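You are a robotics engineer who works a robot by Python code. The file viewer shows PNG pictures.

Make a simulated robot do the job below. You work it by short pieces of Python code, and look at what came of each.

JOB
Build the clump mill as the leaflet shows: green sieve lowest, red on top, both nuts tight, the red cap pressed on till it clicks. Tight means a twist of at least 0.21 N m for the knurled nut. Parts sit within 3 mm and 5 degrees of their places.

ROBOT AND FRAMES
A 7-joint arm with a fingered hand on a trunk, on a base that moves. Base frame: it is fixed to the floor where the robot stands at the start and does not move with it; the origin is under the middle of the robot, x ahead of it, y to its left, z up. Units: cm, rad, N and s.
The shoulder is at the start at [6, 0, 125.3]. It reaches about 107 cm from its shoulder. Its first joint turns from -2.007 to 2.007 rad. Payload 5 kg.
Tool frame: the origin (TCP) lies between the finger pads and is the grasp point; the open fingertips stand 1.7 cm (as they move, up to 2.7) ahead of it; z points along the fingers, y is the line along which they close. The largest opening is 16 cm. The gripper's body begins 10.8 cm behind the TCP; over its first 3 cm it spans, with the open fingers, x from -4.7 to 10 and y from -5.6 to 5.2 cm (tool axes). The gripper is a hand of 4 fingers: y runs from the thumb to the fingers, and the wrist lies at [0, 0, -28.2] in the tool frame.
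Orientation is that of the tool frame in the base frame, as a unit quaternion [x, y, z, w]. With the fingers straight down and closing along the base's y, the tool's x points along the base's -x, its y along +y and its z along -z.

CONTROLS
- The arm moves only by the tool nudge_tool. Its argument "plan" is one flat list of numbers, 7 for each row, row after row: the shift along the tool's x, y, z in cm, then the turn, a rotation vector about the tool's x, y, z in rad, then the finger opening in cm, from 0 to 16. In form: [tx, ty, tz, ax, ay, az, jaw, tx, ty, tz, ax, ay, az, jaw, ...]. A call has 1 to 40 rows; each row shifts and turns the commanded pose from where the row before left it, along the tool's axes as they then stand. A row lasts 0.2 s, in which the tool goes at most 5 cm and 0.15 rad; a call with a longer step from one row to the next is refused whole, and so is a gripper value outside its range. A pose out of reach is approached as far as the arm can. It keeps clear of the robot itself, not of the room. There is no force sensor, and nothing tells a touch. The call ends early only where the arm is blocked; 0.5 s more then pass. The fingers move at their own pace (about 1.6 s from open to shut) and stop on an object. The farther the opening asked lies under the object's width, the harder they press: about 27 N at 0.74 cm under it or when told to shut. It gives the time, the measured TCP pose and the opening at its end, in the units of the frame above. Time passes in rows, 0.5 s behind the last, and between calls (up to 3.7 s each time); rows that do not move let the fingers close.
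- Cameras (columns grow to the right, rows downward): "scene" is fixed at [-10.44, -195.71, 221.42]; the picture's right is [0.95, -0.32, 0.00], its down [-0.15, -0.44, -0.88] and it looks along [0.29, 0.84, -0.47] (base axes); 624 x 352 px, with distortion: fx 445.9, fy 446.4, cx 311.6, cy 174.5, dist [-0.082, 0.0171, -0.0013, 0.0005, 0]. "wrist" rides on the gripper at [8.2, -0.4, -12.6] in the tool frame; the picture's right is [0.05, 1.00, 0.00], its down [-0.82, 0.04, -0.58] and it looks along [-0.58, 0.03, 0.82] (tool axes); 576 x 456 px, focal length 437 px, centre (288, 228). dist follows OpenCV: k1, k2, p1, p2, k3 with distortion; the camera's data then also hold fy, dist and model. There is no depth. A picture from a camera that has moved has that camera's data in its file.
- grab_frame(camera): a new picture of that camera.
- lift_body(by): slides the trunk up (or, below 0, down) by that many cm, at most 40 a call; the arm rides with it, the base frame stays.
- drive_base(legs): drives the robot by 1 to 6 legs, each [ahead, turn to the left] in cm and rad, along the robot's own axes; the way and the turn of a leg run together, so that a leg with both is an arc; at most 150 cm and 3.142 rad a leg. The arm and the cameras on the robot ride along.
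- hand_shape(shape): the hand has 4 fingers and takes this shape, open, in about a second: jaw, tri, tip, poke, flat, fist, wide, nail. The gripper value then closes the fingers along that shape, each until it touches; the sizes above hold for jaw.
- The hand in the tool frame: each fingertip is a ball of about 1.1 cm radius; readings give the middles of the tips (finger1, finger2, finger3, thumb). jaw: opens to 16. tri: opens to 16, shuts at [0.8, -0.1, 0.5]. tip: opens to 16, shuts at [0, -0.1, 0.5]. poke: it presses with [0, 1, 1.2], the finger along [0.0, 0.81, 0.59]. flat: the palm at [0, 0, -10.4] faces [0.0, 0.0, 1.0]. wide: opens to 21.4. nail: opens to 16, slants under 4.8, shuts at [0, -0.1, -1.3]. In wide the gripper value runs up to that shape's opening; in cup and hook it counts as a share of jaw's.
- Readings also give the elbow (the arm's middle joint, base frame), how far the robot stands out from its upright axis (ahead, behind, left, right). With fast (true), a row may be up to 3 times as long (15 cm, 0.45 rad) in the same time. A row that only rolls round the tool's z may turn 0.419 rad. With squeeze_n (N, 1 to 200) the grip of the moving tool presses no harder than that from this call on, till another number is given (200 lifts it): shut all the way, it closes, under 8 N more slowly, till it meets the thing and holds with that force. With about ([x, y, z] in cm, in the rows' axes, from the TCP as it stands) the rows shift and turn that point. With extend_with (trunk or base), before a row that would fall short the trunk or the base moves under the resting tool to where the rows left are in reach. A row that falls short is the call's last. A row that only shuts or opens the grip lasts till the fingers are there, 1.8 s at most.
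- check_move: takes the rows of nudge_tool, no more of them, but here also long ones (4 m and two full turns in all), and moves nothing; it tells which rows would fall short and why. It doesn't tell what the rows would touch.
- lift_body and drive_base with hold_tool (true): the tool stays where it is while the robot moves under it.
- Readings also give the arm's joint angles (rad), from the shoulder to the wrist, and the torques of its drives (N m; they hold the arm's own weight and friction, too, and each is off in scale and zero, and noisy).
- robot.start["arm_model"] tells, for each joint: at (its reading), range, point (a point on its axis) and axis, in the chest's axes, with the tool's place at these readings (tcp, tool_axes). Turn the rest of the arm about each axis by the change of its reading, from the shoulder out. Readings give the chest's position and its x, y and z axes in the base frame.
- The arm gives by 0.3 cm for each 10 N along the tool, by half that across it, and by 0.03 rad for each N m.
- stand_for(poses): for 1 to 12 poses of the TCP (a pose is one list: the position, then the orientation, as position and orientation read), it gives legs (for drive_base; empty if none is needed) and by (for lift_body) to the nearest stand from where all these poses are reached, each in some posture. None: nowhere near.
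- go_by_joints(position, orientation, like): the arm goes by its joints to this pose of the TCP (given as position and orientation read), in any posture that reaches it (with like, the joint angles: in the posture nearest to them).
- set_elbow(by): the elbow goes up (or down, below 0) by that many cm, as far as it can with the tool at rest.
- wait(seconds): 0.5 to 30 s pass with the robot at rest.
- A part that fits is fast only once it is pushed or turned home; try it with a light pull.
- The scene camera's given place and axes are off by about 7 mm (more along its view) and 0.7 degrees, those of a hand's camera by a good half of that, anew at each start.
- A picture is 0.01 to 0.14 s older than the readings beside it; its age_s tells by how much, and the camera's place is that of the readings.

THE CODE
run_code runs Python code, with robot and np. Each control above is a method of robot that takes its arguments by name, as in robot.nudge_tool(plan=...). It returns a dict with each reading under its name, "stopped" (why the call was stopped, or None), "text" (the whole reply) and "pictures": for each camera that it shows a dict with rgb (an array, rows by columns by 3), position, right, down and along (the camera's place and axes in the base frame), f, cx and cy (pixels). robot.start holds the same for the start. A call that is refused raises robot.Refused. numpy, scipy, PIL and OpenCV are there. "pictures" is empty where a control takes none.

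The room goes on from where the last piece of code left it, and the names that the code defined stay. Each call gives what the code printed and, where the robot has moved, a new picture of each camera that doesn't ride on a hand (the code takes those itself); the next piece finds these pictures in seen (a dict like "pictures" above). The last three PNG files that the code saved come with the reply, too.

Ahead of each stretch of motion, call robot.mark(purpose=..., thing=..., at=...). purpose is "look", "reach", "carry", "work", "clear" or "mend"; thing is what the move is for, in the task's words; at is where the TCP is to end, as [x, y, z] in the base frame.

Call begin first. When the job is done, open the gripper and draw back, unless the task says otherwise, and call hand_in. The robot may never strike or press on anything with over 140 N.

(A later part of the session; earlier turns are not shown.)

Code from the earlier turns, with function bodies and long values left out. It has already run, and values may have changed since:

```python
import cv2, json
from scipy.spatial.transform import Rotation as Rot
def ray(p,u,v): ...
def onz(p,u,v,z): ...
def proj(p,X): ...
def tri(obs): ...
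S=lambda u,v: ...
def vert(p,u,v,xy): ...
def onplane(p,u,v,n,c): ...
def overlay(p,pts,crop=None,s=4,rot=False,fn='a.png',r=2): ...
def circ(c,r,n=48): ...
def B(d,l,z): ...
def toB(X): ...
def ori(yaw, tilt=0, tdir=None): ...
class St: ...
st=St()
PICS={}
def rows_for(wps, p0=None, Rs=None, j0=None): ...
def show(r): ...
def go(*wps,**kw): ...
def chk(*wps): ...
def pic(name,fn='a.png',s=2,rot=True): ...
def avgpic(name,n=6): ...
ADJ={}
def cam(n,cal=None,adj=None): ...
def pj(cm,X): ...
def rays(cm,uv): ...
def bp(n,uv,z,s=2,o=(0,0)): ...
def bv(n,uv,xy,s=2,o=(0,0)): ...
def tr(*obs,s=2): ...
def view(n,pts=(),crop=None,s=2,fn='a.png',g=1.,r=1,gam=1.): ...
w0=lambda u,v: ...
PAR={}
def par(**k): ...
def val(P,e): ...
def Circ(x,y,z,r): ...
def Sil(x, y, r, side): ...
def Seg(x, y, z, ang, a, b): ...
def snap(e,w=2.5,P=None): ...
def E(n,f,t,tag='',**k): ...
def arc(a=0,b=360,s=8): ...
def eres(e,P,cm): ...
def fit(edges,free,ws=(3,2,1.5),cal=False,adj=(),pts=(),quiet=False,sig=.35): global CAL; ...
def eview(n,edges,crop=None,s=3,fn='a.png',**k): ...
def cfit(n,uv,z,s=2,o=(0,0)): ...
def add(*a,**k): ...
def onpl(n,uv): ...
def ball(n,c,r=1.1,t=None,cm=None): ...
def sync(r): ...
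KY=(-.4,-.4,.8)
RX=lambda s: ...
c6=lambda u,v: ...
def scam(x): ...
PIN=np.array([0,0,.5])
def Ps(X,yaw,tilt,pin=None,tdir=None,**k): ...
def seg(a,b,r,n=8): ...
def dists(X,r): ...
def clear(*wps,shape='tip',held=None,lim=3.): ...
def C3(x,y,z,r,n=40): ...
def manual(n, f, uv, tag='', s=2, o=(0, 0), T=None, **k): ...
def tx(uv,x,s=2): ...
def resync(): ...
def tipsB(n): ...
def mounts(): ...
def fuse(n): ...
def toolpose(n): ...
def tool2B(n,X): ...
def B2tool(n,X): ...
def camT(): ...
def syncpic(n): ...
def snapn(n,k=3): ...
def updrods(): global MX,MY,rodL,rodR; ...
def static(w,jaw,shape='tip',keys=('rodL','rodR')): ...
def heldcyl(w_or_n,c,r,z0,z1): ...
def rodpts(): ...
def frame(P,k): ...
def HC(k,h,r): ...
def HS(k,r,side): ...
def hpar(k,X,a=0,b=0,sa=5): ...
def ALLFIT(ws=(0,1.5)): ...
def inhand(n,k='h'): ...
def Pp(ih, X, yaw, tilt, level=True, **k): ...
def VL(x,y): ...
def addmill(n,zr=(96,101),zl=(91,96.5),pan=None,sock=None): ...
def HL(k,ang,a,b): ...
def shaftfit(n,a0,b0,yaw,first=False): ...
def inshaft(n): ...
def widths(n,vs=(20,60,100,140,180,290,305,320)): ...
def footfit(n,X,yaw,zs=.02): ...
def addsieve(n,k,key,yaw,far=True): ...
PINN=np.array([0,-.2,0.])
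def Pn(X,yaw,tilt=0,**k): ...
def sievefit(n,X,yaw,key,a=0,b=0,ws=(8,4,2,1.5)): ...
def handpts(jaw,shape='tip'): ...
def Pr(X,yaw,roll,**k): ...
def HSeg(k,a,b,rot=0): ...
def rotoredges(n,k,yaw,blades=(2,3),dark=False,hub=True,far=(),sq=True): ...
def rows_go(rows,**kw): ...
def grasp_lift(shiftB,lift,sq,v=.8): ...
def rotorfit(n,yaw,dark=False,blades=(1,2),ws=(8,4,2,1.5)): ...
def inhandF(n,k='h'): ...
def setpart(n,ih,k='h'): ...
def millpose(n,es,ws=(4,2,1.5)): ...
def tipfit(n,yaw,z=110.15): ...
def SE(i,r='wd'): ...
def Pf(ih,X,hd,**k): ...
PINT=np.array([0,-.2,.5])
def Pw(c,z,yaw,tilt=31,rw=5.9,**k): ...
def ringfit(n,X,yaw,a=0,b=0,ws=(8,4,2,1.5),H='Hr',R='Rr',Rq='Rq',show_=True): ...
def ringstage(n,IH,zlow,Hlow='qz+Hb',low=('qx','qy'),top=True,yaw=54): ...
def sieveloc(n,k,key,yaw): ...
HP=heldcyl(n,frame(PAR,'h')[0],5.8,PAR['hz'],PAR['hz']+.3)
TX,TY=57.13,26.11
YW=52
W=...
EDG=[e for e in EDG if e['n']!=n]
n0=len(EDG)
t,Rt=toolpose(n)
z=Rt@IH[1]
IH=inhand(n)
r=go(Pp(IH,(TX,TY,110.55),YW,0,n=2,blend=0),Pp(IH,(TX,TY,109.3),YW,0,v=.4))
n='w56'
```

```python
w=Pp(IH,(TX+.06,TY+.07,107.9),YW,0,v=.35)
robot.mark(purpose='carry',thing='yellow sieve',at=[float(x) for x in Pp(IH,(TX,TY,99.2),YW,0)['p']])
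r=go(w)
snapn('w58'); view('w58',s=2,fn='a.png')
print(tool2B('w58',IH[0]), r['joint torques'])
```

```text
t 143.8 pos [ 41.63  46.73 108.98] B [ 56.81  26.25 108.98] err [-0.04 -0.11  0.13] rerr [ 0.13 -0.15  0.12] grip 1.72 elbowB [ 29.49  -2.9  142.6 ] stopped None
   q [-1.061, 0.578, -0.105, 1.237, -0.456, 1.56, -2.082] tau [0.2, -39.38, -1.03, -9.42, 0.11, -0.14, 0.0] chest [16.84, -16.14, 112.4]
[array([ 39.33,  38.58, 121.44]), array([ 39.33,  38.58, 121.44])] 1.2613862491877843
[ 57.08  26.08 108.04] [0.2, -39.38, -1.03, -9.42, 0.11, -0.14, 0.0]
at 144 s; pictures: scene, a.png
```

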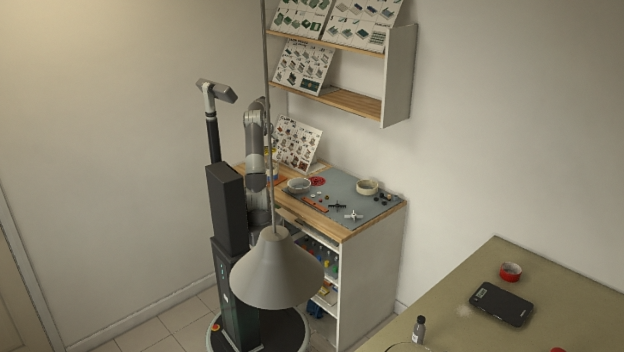

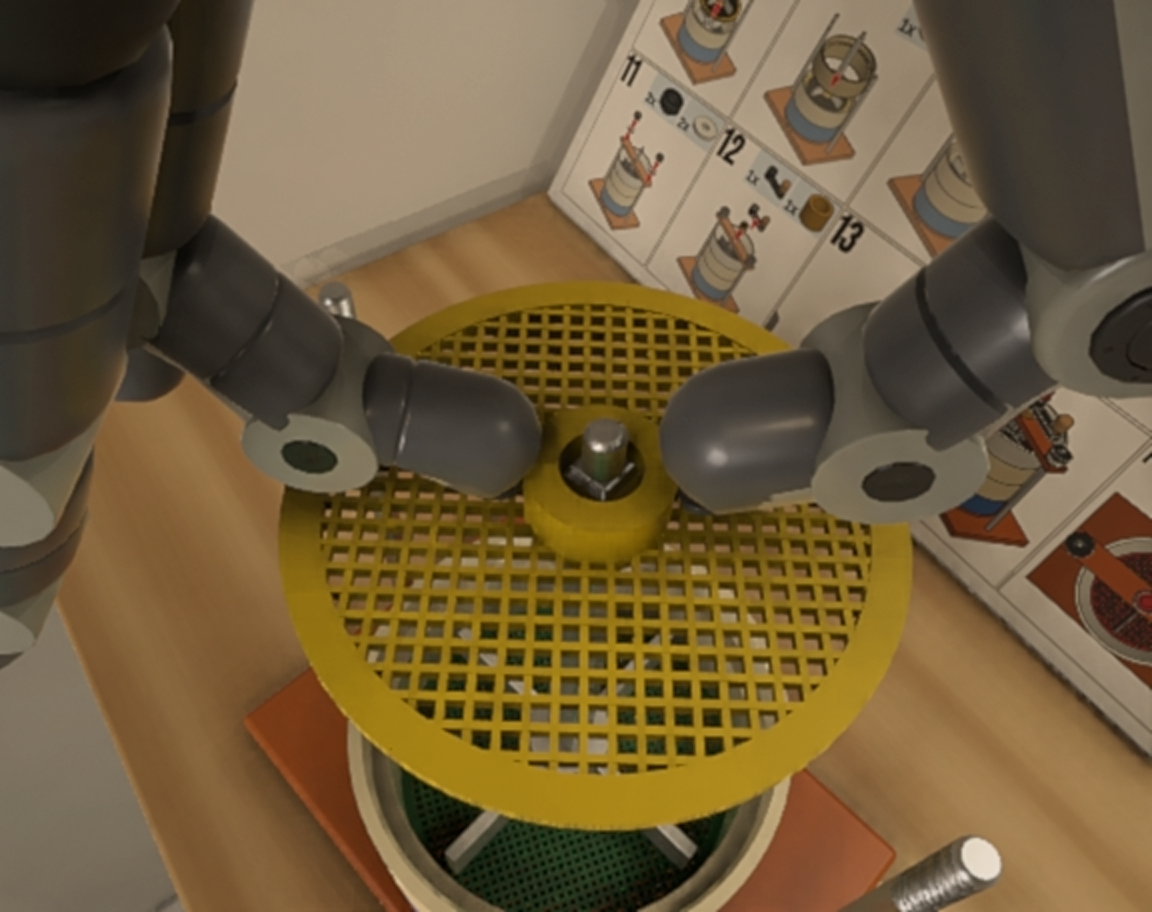

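```python
w=Pp(IH,(TX+.03,TY+.04,99.2),YW,0,v=1.5)
print(toB(w['p']))
r=go(w)
snapn('w59'); view('w59',s=2,fn='a.png')
print(tool2B('w59',IH[0]), r['joint torques'],r['fingertips'])
```

```text
[ 56.86  26.31 100.15]
t 145.5 pos [ 41.49  46.64 100.19] B [ 56.65  26.23 100.19] err [-0.16 -0.16  0.04] rerr [ 0.13 -0.15  0.12] grip 1.72 elbowB [ 30.57  -1.1  141.21] stopped None
   q [-1.068, 0.634, -0.11, 1.37, -0.36, 1.321, -1.99] tau [0.35, -40.36, -0.96, -8.61, 0.1, -0.17, -0.04] chest [16.84, -16.15, 112.36]
[array([ 39.21,  38.46, 112.58]), array([ 39.21,  38.46, 112.58])] 0.8001225938109162
[56.93 26.04 99.21] [0.35, -40.36, -0.96, -8.61, 0.1, -0.17, -0.04] [[2.96, 10.18, 0.18], [0.0, 1.8, -1.17], [-3.05, 9.55, 0.4], [0.03, -2.47, -1.24]]
at 146 s; pictures: scene, a.png
```

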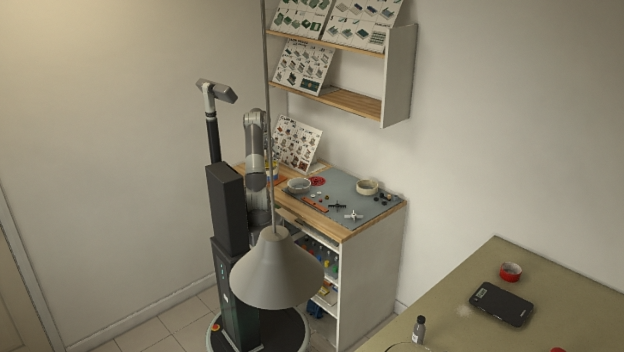

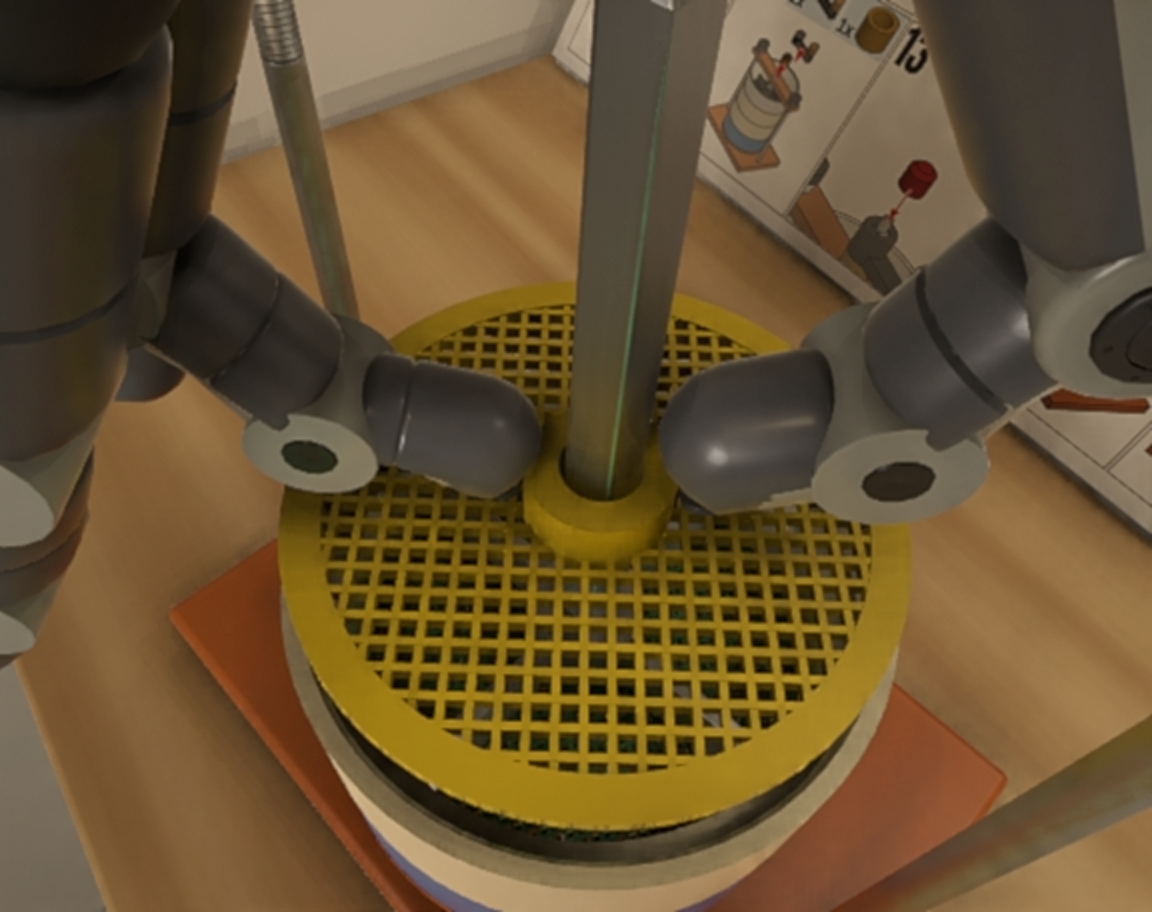

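```python
robot.mark(purpose='clear',thing='yellow sieve',at=[float(x) for x in st.p])
p=st.p+B(0.17,0.06,0)
r=go(dict(p=p,n=1),dict(jaw=3.6,n=1),dict(n=2))
snapn('w60'); view('w60',s=2,fn='a.png')
print(r['fingertips'])
```

```text
t 147.4 pos [ 41.75  46.74 100.17] B [ 56.92  26.22 100.17] err [-0.03 -0.18  0.02] rerr [ 0.13 -0.15  0.12] grip 3.6 elbowB [ 30.24  -1.   140.97] stopped None
   q [-1.065, 0.637, -0.108, 1.365, -0.36, 1.323, -1.993] tau [0.22, -39.63, -0.99, -8.76, 0.04, -0.09, -0.01] chest [16.84, -16.14, 112.36]
[array([ 39.52,  38.57, 112.64]), array([ 39.52,  38.57, 112.64])] 1.7068979958576997
[[3.02, 12.48, -1.52], [0.04, 2.93, -1.04], [-3.02, 12.41, -1.47], [0.01, -3.16, -1.45]]
at 147 s; pictures: scene, a.png
```

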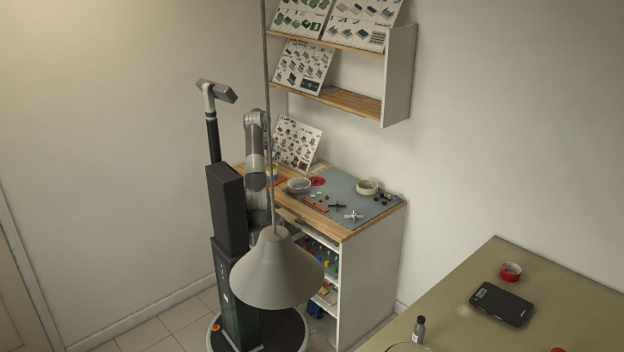

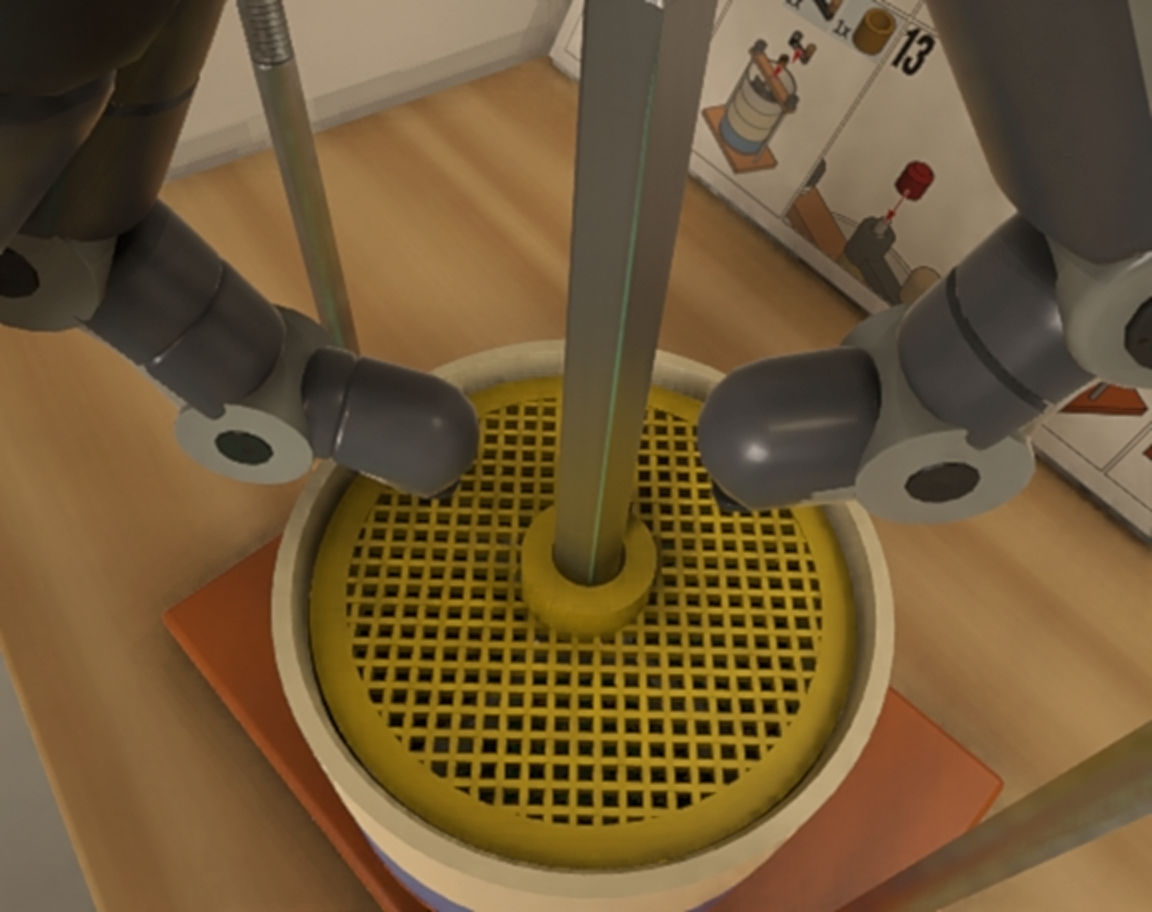

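```python
print(PINN,PINT,PIN)
print(list(PICS.keys()))
for n in PICS:
    try:
        t,Rt=toolpose(n); print(n,np.round(t,1),round(float(np.degrees(np.arctan2(-Rt[1,0],-Rt[0,0])))),end=' | ')
    except Exception as e: pass
```

```text
[ 0.  -0.2  0. ] [ 0.  -0.2  0.5] [0.  0.  0.5]
['w0', 'w1', 's1', 'w2', 's2', 'w3', 'w4', 'w5', 'w6', 'w7', 'w8', 'w9', 'w10', 'w11', 'w12', 'w13', 'w14', 'w15', 'w16', 'w17', 'w18', 'w19', 'w20', 'w21', 'w22', 'w23', 'w23b', 'w24', 'w25', 'w26', 'w27', 'w28', 'w29', 'w30', 'w31', 'w32', 'w33', 'w34', 'w35', 'w36', 'w37', 'w38', 'w39', 'w40', 'w41', 'w42', 'w43', 'w44', 'w45', 'w46', 'w47', 'w48', 'w49', 'w50', 'w51', 'w52', 'w53', 'w54', 'w55', 'w56', 'w57', 'w58', 'w59', 'w60']
w0 [ 34.7 -39.6 117.4] -23 | w1 [ 57.1 -16.9 116. ] 0 | s1 [ -78.4 -165.4  214.9] 69 | w2 [ 67.9  32.  113.6] 0 | s2 [ -78.4 -165.4  214.9] 69 | w3 [ 52.1  24.  113.1] 0 | w4 [ 51.8  16.6 113. ] 17 | w5 [89.2  1.  97.2] 60 | w6 [90.1  2.5 93.1] 60 | w7 [90.4  2.4 91.4] 60 | w8 [ 56.8  26.2 104.7] 25 | w9 [57.2 26.  93.3] 37 | w10 [57.1 26.1 91.9] 37 | w11 [ 56.9  26.2 101.3] 38 | w12 [ 87.6 -45.   98.7] 0 | w13 [ 94.3 -44.6  97.2] 0 | w14 [ 94.4 -44.6  97.2] 0 | w15 [ 56.9  26.3 102.2] 33 | w16 [ 56.9  26.2 100.2] 31 | w17 [56.7 26.2 99.6] 31 | w18 [56.4 25.9 99.2] 30 | w19 [56.5 25.8 97.6] 30 | w20 [56.5 25.8 97.6] 30 | w21 [ 50.   21.8 111.4] 32 | w22 [ 73.3 -12.7  95.1] 13 | w23 [ 75.9 -12.2  91.2] 11 | w23b [ 75.9 -12.2  91.1] 11 | w24 [ 75.9 -12.1  91.3] 11 | w25 [ 75.9 -12.1  91.3] 11 | w26 [ 75.9 -11.9  91.2] 11 | w27 [ 75.8 -12.   92.9] 11 | w28 [ 75.8 -11.9  93.9] 11 | w29 [ 76.2 -11.7  91.9] -41 | w30 [ 76.3 -12.1  89.3] -41 | w31 [ 76.2 -12.   91.8] -41 | w32 [ 51.7  19.7 112.4] 52 | w33 [ 56.8  26.2 110.1] 52 | w34 [ 56.9  26.3 108.7] 52 | w35 [ 57.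   26.3 100.1] 52 | w36 [ 56.9  26.4 100.1] 52 | w37 [ 76.4 -40.8  92.9] 0 | w38 [ 76.3 -40.6  89.5] 0 | w39 [ 76.5 -40.9  92.4] 0 | w40 [ 55.4  20.9 111.5] 76 | w41 [ 56.7  26.  108.9] 74 | w42 [ 56.9  26.2 107.7] 73 | w43 [ 56.9  26.3 100.2] 54 | w44 [ 56.8  26.3 100.1] 54 | w45 [87.8 -6.1 97.9] 10 | w46 [89.2 -6.  91.7] 10 | w47 [89.3 -6.  94. ] 10 | w48 [52.1 29.8 98.7] 54 | w49 [52.1 29.8 96.1] 55 | w50 [52.  29.6 95.5] 55 | w51 [ 46.8  19.8 109.6] 48 | w52 [ 76.  -26.6  92. ] 0 | w53 [ 76.2 -26.4  89.4] 0 | w54 [ 76.4 -26.4  91.7] 0 | w55 [ 57.   26.4 111.8] 52 | w56 [ 56.7  26.1 110.3] 52 | w57 [ 56.7  26.1 110.3] 52 | w58 [ 56.8  26.2 109. ] 52 | w59 [ 56.6  26.2 100.2] 52 | w60 [ 56.9  26.2 100.2] 52 |
at 147 s; pictures: none, as the robot has not moved
```

```python
c=toB(st.p)
wps=[dict(p=B(c[0],c[1],111.8),v=3.2,blend=.5,jaw=3.8), Pr((60.5,3,111.5),0,1.5,w=.14,v=4.3), Pr((63.55,-41.3,98),-88,3,w=.14,v=4.3,jaw=4.0), Pr((63.55,-41.3,92.9),-90,3,v=2.5)]
clear(*wps,shape='nail')
```

```text
24 rows, reach 69.1 {'rodL': (2.8, 0), 'shaft': (1.0, 0)} every row is in reach
at 147 s; pictures: scene
```

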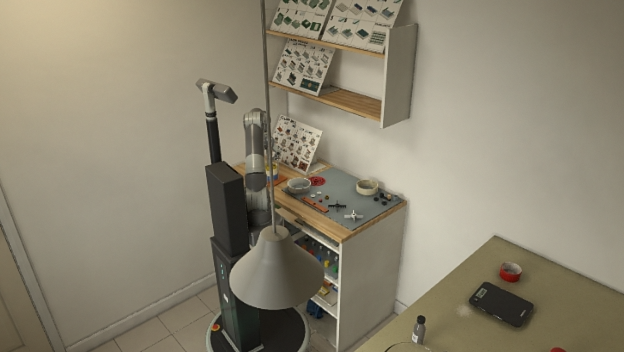

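```python
wps[0]=dict(p=B(c[0],c[1],113),v=3.3,blend=.5,jaw=3.8); wps[1]=Pr((60.5,3,112),0,1.5,w=.14,v=4.3)
robot.mark(purpose='reach',thing='second white rotor',at=[float(x) for x in B(63.55,-41.3,89.2)])
r=go(*wps)
snapn('w61')
par(Bx=(63.55,1),By=(-41.3,1),Bz=(PAR['Az'],.03),Ba=(0,.01),Bb=(0,.01),Bw=(45,5))
RE=rotoredges('w61','B',-90,blades=(0,1),far=(2,3))
eview('w61',RE,s=2)
```

```text
t 152.7 pos [ 75.19 -12.43  92.99] B [ 64.   -41.38  92.99] err [0.26 0.02 0.08] rerr [-0.1  -0.17  0.42] grip 3.7 elbowB [ 37.77 -20.2  143.72] stopped None
   q [-0.316, 0.55, -0.728, 1.897, 0.26, 0.97, -1.058] tau [-0.4, -29.73, -5.79, -7.11, 0.35, -0.23, -0.03] chest [16.83, -16.18, 112.35]
[array([ 70.79,  -5.41, 105.56]), array([ 70.79,  -5.41, 105.56])] 8.061841343810917
at 153 s; pictures: scene, a.png
```

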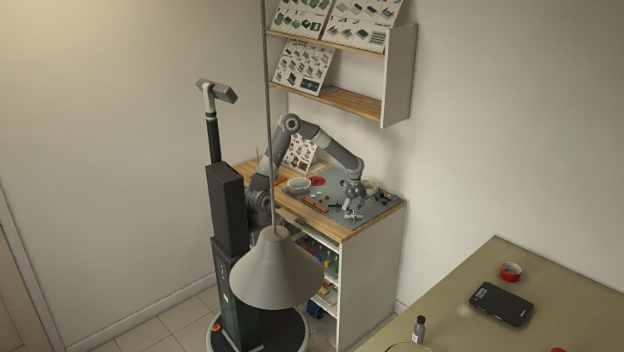

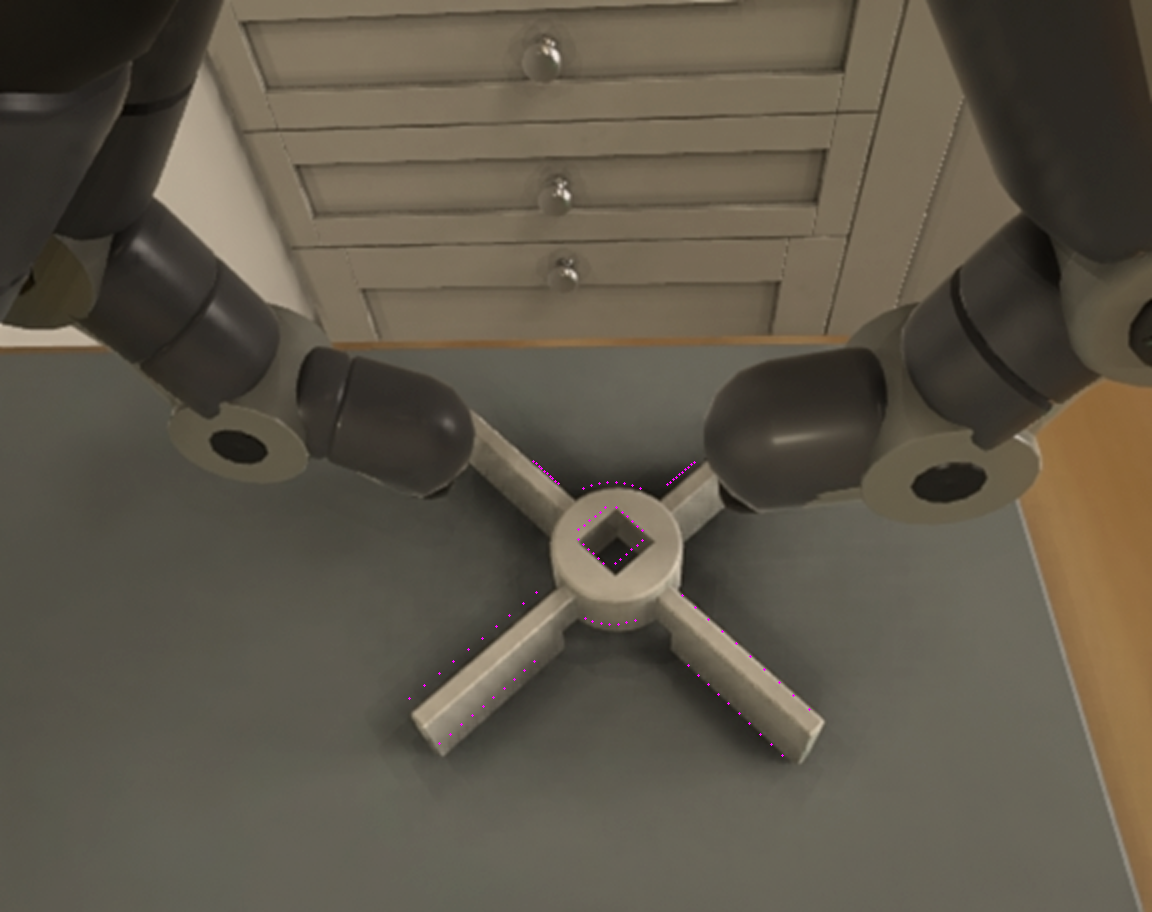

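```python
fit(RE,'Bx By Bz Bw',ws=(7,4,2,1.5))
eview('w61',RE,crop=(190,200,430,400),s=4)
t,Rt=toolpose('w61'); print(t,toB(st.p),tool2B('w61',PINN), tipsB('w61'))
```

```text
Bx=63.426(0.00) By=-41.145(0.01) Bz=91.107(0.02) Bw=45.605(0.04)
w61/sq:6/6,0.17 w61/sq:6/6,0.11 w61/sq:6/6,0.17 w61/sq:6/6,0.04 w61/hubfar:8/8,0.18 w61/hubbot:7/7,0.05 w61/bt:10/10,0.10 w61/bb:10/10,0.10 w61/bt:10/10,0.21 w61/bb:9/10,0.18 w61/bt:10/10,0.05 w61/bt:10/10,0.09
[ 64.   -41.39  93.02] [ 63.75 -41.3   92.91] [ 63.8  -41.39  93.01] [[ 76.36 -38.28  95.2 ]
 [ 66.95 -41.29  94.27]
 [ 76.43 -44.27  95.21]
 [ 60.75 -41.42  94.22]]
at 153 s; pictures: a.png
```

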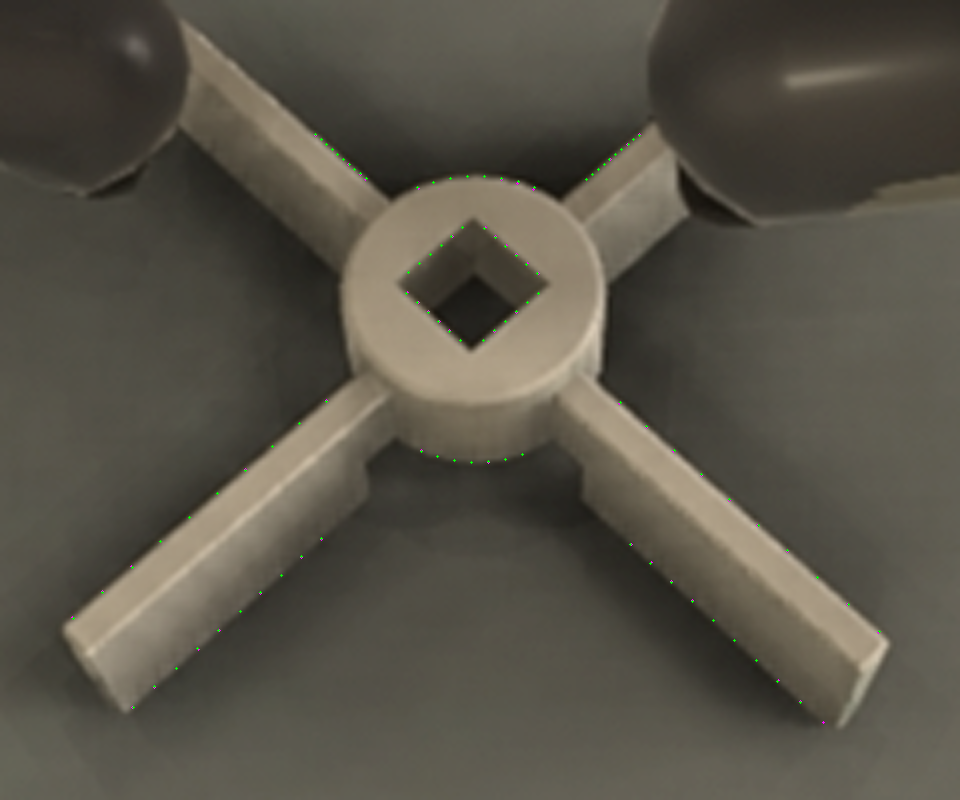

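```python
r=go(Pr((63.33,-41.12,89.4),-89.6,3,v=1.3))
snapn('w62')
RE=rotoredges('w62','B',-90,blades=(0,1),far=(2,3))
par(Bz=(91.09,.05))
fit(RE,'Bx By Bz Bw',ws=(5,3,1.5))
eview('w62',RE,s=2)
print(tool2B('w62',PINN), tipsB('w62'), B2tool('w62',[PAR['Bx'],PAR['By'],PAR['Bz']]))
```

```text
t 153.6 pos [ 75.04 -12.44  89.3 ] B [ 63.86 -41.33  89.3 ] err [ 0.38 -0.06 -0.11] rerr [-0.1  -0.17  0.02] grip 3.7 elbowB [ 39.51 -20.68 142.56] stopped None
   q [-0.279, 0.6, -0.679, 1.918, 0.333, 0.89, -1.075] tau [-0.1, -31.57, -5.45, -6.71, 0.31, -0.24, 0.0] chest [16.86, -16.18, 112.34]
[array([ 70.79,  -5.45, 101.97]), array([ 70.79,  -5.45, 101.97])] 3.4038438109161793
Bx=63.486(0.00) By=-41.170(0.01) Bz=90.906(0.02) Bw=45.637(0.04)
w62/sq:6/6,0.32 w62/sq:6/6,0.19 w62/sq:6/6,0.10 w62/sq:6/6,0.32 w62/hubfar:8/8,0.12 w62/hubbot:7/7,0.42 w62/bt:10/10,0.21 w62/bb:10/10,0.24 w62/bt:10/10,0.20 w62/bb:10/10,0.06 w62/bt:10/10,0.42 w62/bt:10/10,0.11
[ 63.72 -41.38  89.37] [[ 76.27 -38.26  91.55]
 [ 66.87 -41.27  90.62]
 [ 76.35 -44.25  91.55]
 [ 60.67 -41.41  90.58]] [ 0.21 -0.35 -1.55]
at 154 s; pictures: scene, a.png
```

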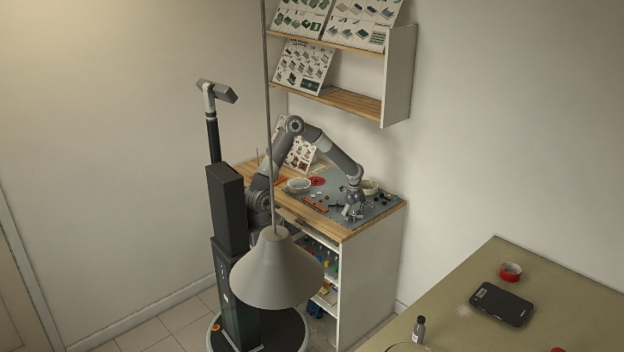

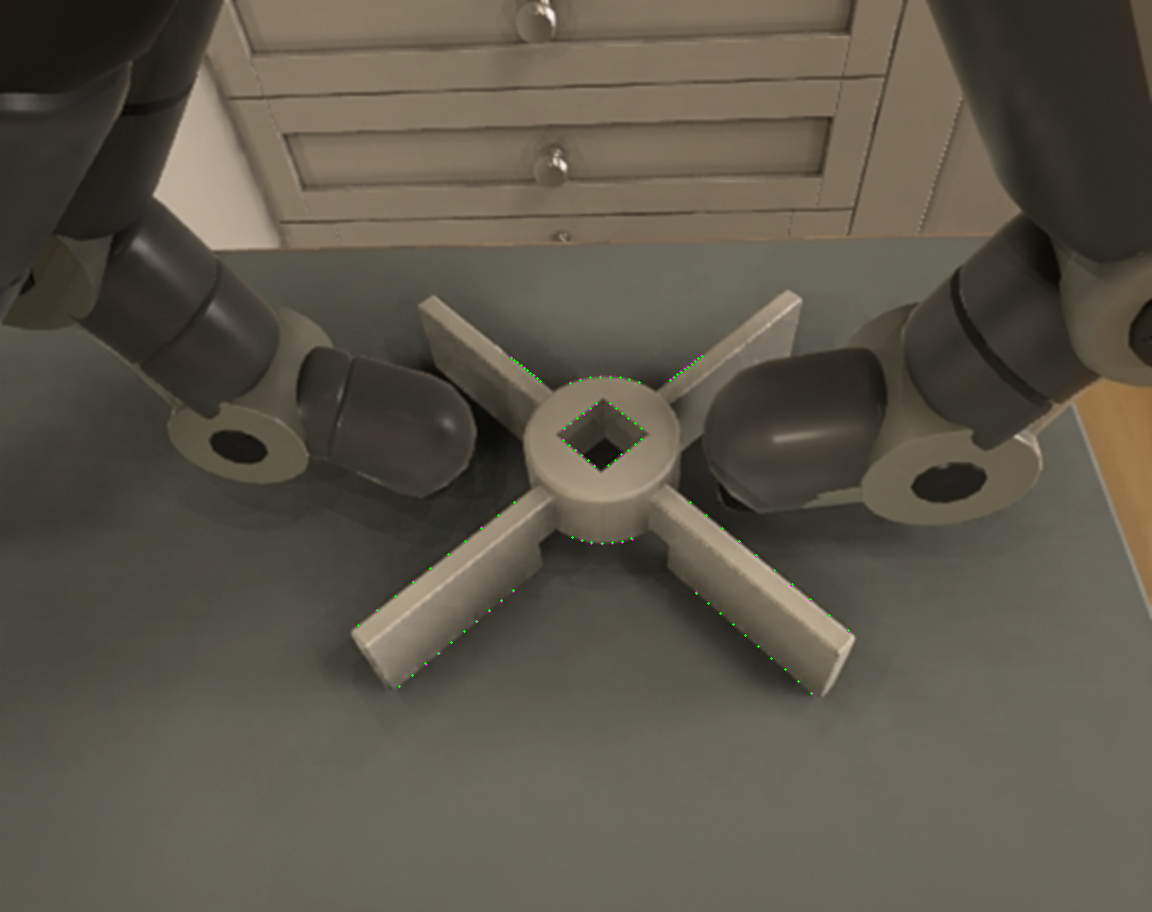

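```python
r=grasp_lift((-.18,.22,-.18),3.2,10)
snapn('w63')
t,Rt=toolpose('w63'); X=tool2B('w63',[0,-.25,-1.8]); hpar('h',X,0,0); par(hw=(45.6,3))
HE=rotorfit('w63',-90,blades=(0,1))
eview('w63',HE,s=2)
IF=inhandF('w63'); print(IF[0],np.degrees(Rot.from_matrix(IF[1]).as_euler('zyx')))
```

```text
t 156.0 pos [ 74.67 -12.3   92.6 ] B [ 63.57 -41.05  92.6 ] err [ 0.27 -0.05  0.17] rerr [-0.1  -0.17  0.02] grip 1.99 elbowB [ 37.49 -20.31 143.85] stopped None
   q [-0.311, 0.541, -0.712, 1.916, 0.26, 0.948, -1.047] tau [0.3, -29.44, -5.52, -7.52, 0.08, -0.06, 0.02] chest [16.87, -16.17, 112.34]
[[2.99, 9.82, 0.3], [0.04, 1.83, -1.21], [-3.01, 9.7, 0.42], [0.03, -2.5, -1.41]]
[array([ 70.32,  -5.29, 105.13]), array([ 70.32,  -5.29, 105.13])] 9.857223897417153
hx=63.276(0.00) hy=-41.297(0.02) hz=94.197(0.02) ha=0.032(0.12) hb=-0.152(0.23) hw=45.179(0.12)
w63/sq:6/6,0.64 w63/sq:6/6,0.17 w63/sq:6/6,0.14 w63/sq:6/6,0.77 w63/hubfar:8/8,0.16 w63/hubbot:7/7,0.54 w63/bt:10/10,0.34 w63/bb:10/10,0.04 w63/bt:10/10,0.12 w63/bb:10/10,0.11 w63/bt:10/10,0.76 w63/bt:10/10,0.09
[-0.21 -0.25 -1.59] [ -45.28   -0.27 -177.03]
at 156 s; pictures: scene, a.png
```

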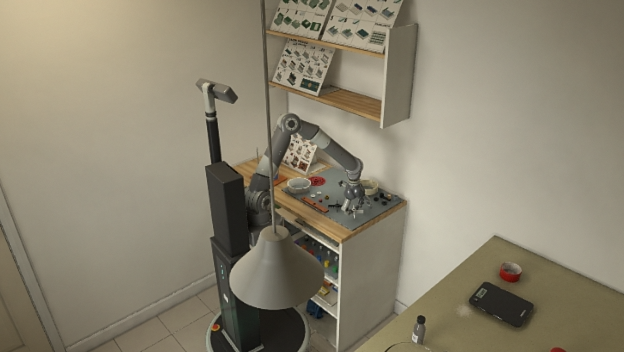

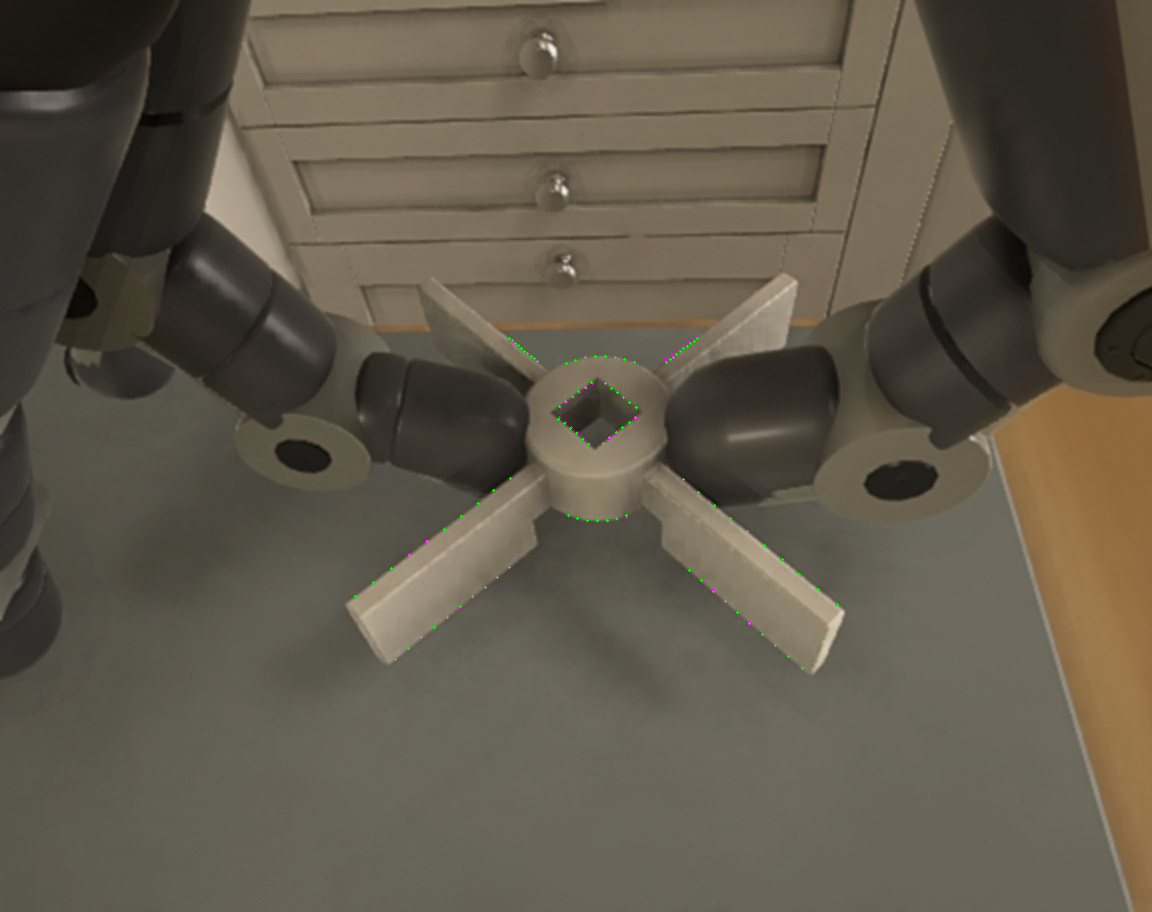

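```python
for e in EDG:
    if e['n'] in('w44','w51','w43'): print(e['n'],e['tag'],e['t'][[0,-1]],e.get('key'))
view('w58',crop=(250,190,350,280),s=8,fn='a.png')
view('w60',[np.concatenate([SE(i)(PAR,np.arange(98,108.7,.3),None) for i in range(4)]),rodpts(),C3('u1x','u1y','u1z+4','Rr',90),C3('u1x','u1y','u1z+3.22+Hh','Rh')],s=2,fn='b.png')
```

```text
w51 rodL [ 96.  103.5] None
w51 rodR [ 90.  102.8] None
w51 rodL [ 96.  103.5] None
w51 rodR [ 90.  102.8] None
w51 topL [  0. 100.] None
w51 seam [150. 280.] (-0.7, -0.3, 0.5)
w51 pbot [160. 270.] (0.7, 0, -0.7)
w51 rodbase [150. 250.] None
w51 u1top [-50. 120.] None
w51 u1q [160. 280.] (0.6, 0.6, 0.4)
at 156 s; pictures: a.png, b.png
```

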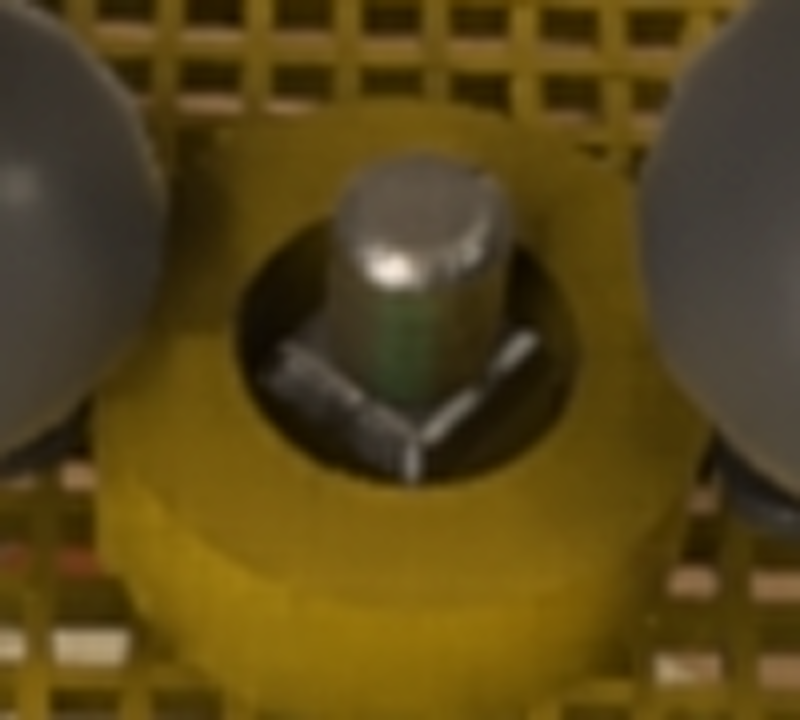

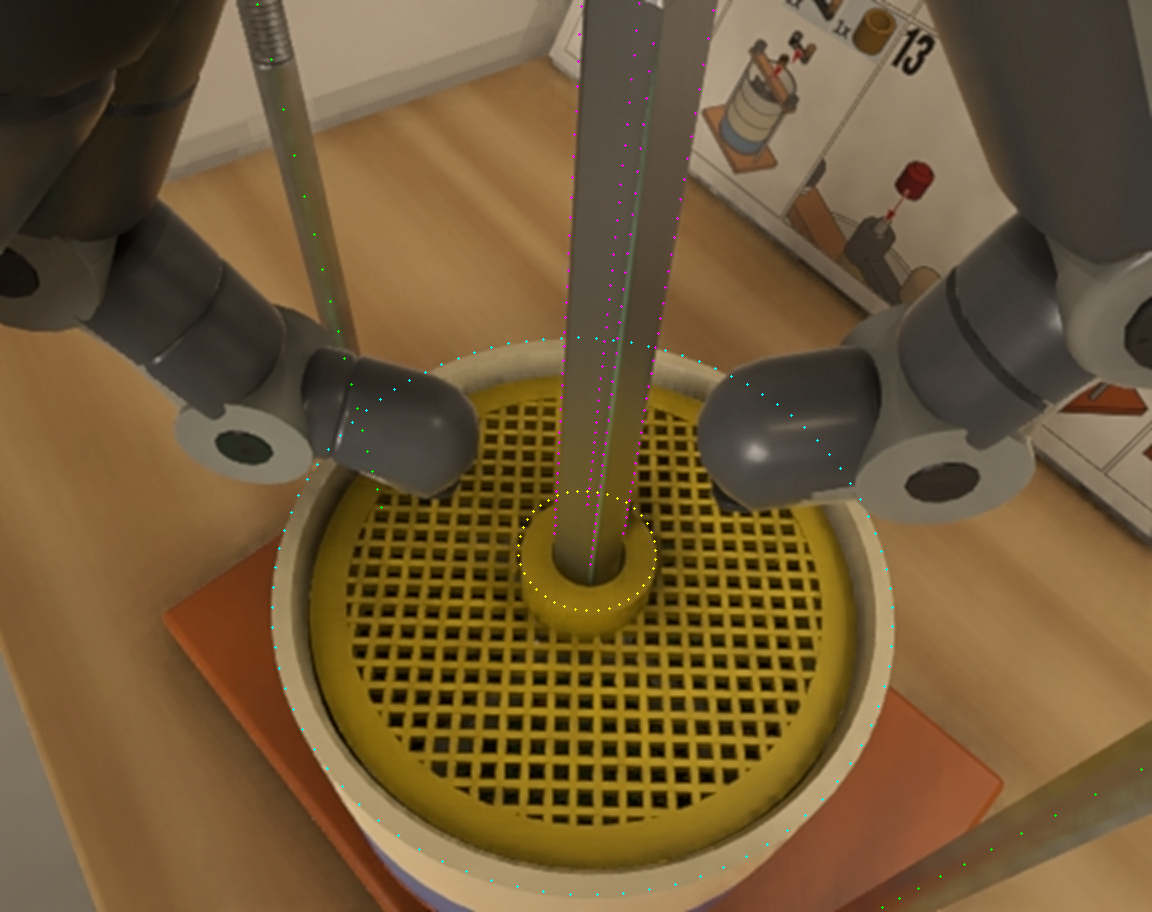

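```python
def shafthead(n,rows,guess=None):
    I=PICS[n]['img'].astype(float); cm=cam(n); out=[]
    zz=np.arange(97,109,.05); uv=[pj(cm,SE(i)(PAR,zz,None)) for i in range(4)]
    for v in rows:
        us=[np.interp(v,u[::-1,1],u[::-1,0]) for u in uv]; o=np.argsort(us); uL,uR=us[o[0]],us[o[3]]
        S=cv2.GaussianBlur(I[v-3:v+4].astype(np.float32),(0,0),.6)[3]
        g=np.linalg.norm(np.gradient(S,axis=0),axis=1)
        def pk(a,c,w):
            i0=int(round(c-w)); i=i0+np.argmax(a[i0:i0+2*w+1]); return i+.5*(a[i-1]-a[i+1])/(a[i-1]-2*a[i]+a[i+1])
        l=pk(g,uL,4); r=pk(g,uR,4); m=pk(S[:,1]-S[:,0],(uL+uR)/2+2,7)
        z=np.interp(v,uv[0][::-1,1],zz[::-1]); C=cm[0]; az=np.degrees(np.arctan2(26.12-C[1],57.12-C[0]))
        out.append((v,l,m,r,(m-(l+r)/2)/((r-l)/2),az))
    return np.array(out)
o=shafthead('w60',range(40,200,10)); print(np.round(o,2))
# model ratio as function of heading
for sw in (9,11.5,14,17):
    P=dict(PAR); P['sw']=sw; cm=cam('w60'); zz=np.arange(97,109,.05)
    us=[np.interp(100,u[::-1,1],u[::-1,0]) for u in [pj(cm,SE(i,.68)(P,zz,None)) for i in range(4)]]
    print(sw,np.round(us,1),(us[2]-(us[1]+us[3])/2)/((us[3]-us[1])/2))
```

```text
[[ 40.   289.31 325.98 351.26   0.18  48.9 ]
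 [ 50.   288.69 324.53 349.48   0.18  48.9 ]
 [ 60.   288.01 323.12 347.97   0.17  48.9 ]
 [ 70.   287.62 322.02 346.13   0.18  48.9 ]
 [ 80.   286.87 320.74 344.27   0.18  48.9 ]
 [ 90.   286.56 319.49 344.29   0.14  48.9 ]
 [100.   285.86 318.23 340.8    0.18  48.9 ]
 [110.   285.52 317.09 339.16   0.18  48.9 ]
 [120.   284.79 315.87 337.22   0.19  48.9 ]
 [130.   284.36 314.57 335.34   0.19  48.9 ]
 [140.   283.81 313.36 333.74   0.18  48.9 ]
 [150.   283.34 312.14 332.01   0.18  48.9 ]
 [160.   282.67 310.91 330.22   0.19  48.9 ]
 [170.   282.27 309.65 328.39   0.19  48.9 ]
 [180.   281.74 308.38 326.55   0.19  48.9 ]
 [190.   281.07 307.04 325.18   0.18  48.9 ]]
9 [310.3 285.8 315.2 339.4] 0.09735771710902087
11.5 [309.2 285.9 316.5 339.2] 0.14827081107576953
14 [308.2 286.  317.7 338.9] 0.19970950301475757
17 [306.9 286.2 319.2 338.5] 0.2623651161668101
at 156 s; pictures: none, as the robot has not moved
```

```python
IF=(np.array([-.15,-.25,-1.68]),IF[1])
HD=192.8
wps=[Pf(IF,(63.3,-39,99),52,v=3,w=.14),Pf(IF,(58.5,8,113.2),165,v=4.3,w=.14),Pf(IF,(TX,TY,112.7),HD,v=3.3,w=.1)]
HP=heldcyl('w63',(PAR['hx'],PAR['hy']),5.1,PAR['hz']-2.1,PAR['hz'])
clear(*wps,shape='nailheld',held=HP)
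```

```text
22 rows, reach 69.6 {'shaft': (1.4, 21), 'held-shaft': (0.4, 21)} every row is in reach
at 156 s; pictures: scene
```

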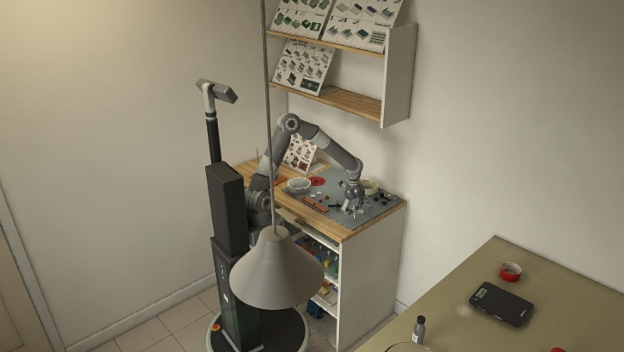

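```python
wps[1]=Pf(IF,(58.5,8,113.8),165,v=4.3,w=.14); wps[2]=Pf(IF,(TX,TY,112.9),HD,v=3.3,w=.1)
robot.mark(purpose='carry',thing='second white rotor',at=[float(x) for x in Pf(IF,(TX,TY,101.9),HD)['p']])
r=go(*wps)
snapn('w64'); setpart('w64',IF)
print({k:round(PAR[k],2) for k in 'hx hy hz ha hb hw'.split()})
HE=rotoredges('w64','h',57,blades=(0,1),far=(2,3))
eview('w64',HE,s=2)
```

```text
t 160.9 pos [ 41.71  46.4  111.4 ] B [ 56.75  25.92 111.4 ] err [ 0.08 -0.23  0.17] rerr [-0.11 -0.42  0.22] grip 2.01 elbowB [ 30.6   -3.69 142.6 ] stopped None
   q [-1.002, 0.579, -0.086, 1.168, -0.415, 1.681, -2.295] tau [0.22, -39.29, -0.74, -9.12, 0.35, 0.06, 0.02] chest [16.86, -16.16, 112.33]
[array([ 41.56,  38.11, 123.96]), array([ 41.56,  38.11, 123.96])] 2.5654557037849255
{'hx': 57.09, 'hy': 25.88, 'hz': 113.09, 'ha': -0.31, 'hb': -0.34, 'hw': -166.96}
at 161 s; pictures: scene, a.png
```

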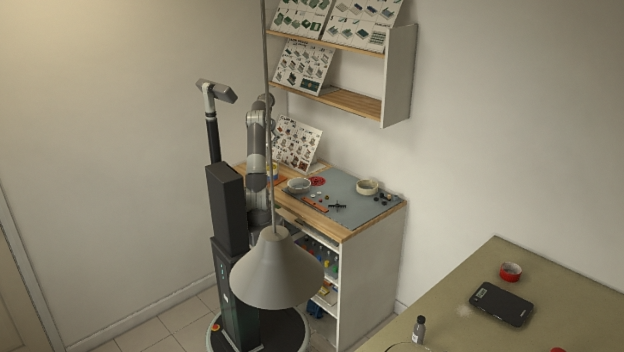

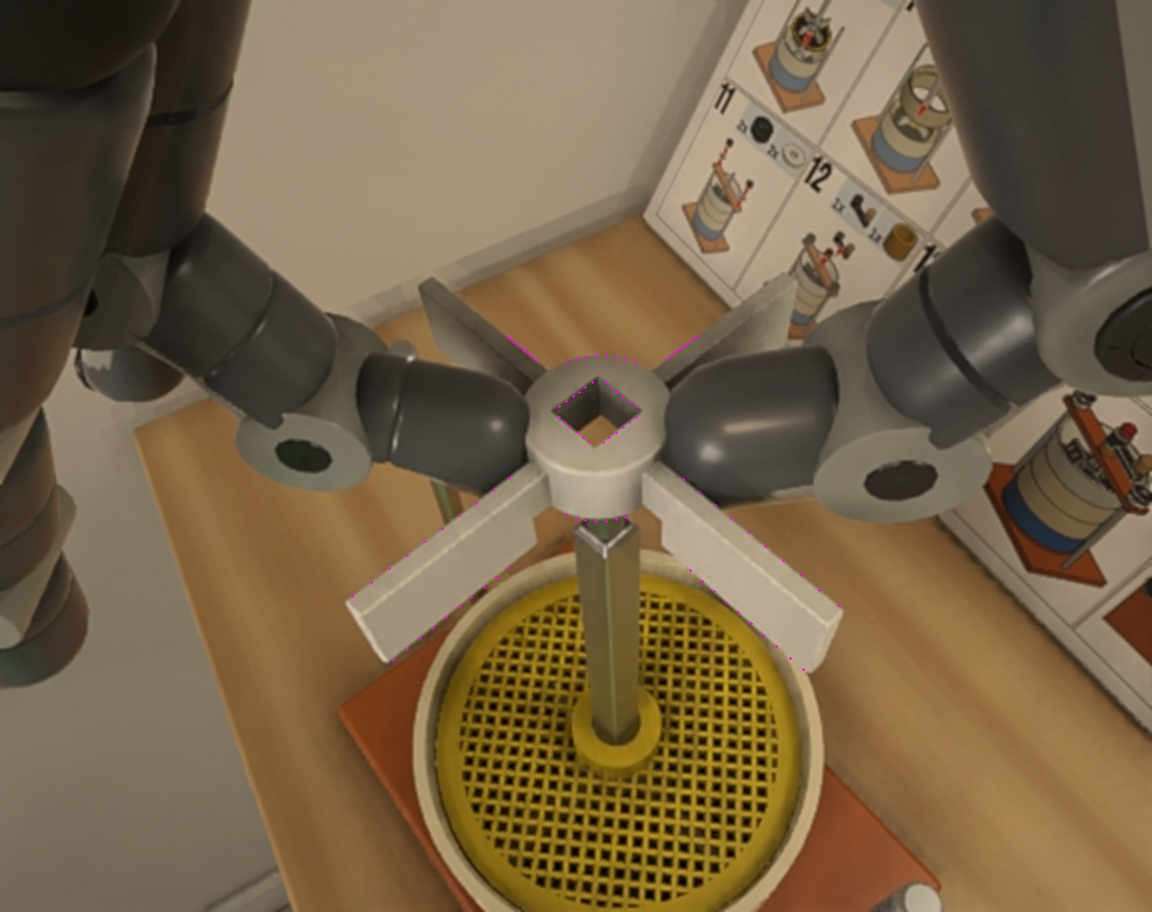

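```python
def sq(x,y,z,hd,w=.5,n=8):
    h=np.radians(hd); Rz=np.array([[np.cos(h),-np.sin(h)],[np.sin(h),np.cos(h)]]); t=np.linspace(-w,w,n)
    Q=np.r_[np.c_[t,t*0+w],np.c_[t,t*0-w],np.c_[t*0+w,t],np.c_[t*0-w,t]]@Rz.T+[x,y]; return np.c_[Q,np.full(len(Q),z)]
view('w64',[sq(TX,TY,108.72,13),C3(TX,TY,108.85,.36,20),C3('u1x','u1y','u1z+4','Rr',120),C3('u1x','u1y','u1z+3.22+Hh','Rh'),sq(PAR['hx'],PAR['hy'],108.72,13)],crop=(200,220,420,400),s=5,fn='a.png')
view('w64',crop=(270,240,340,300),s=12,fn='b.png')
```

```text
at 161 s; pictures: a.png, b.png
```

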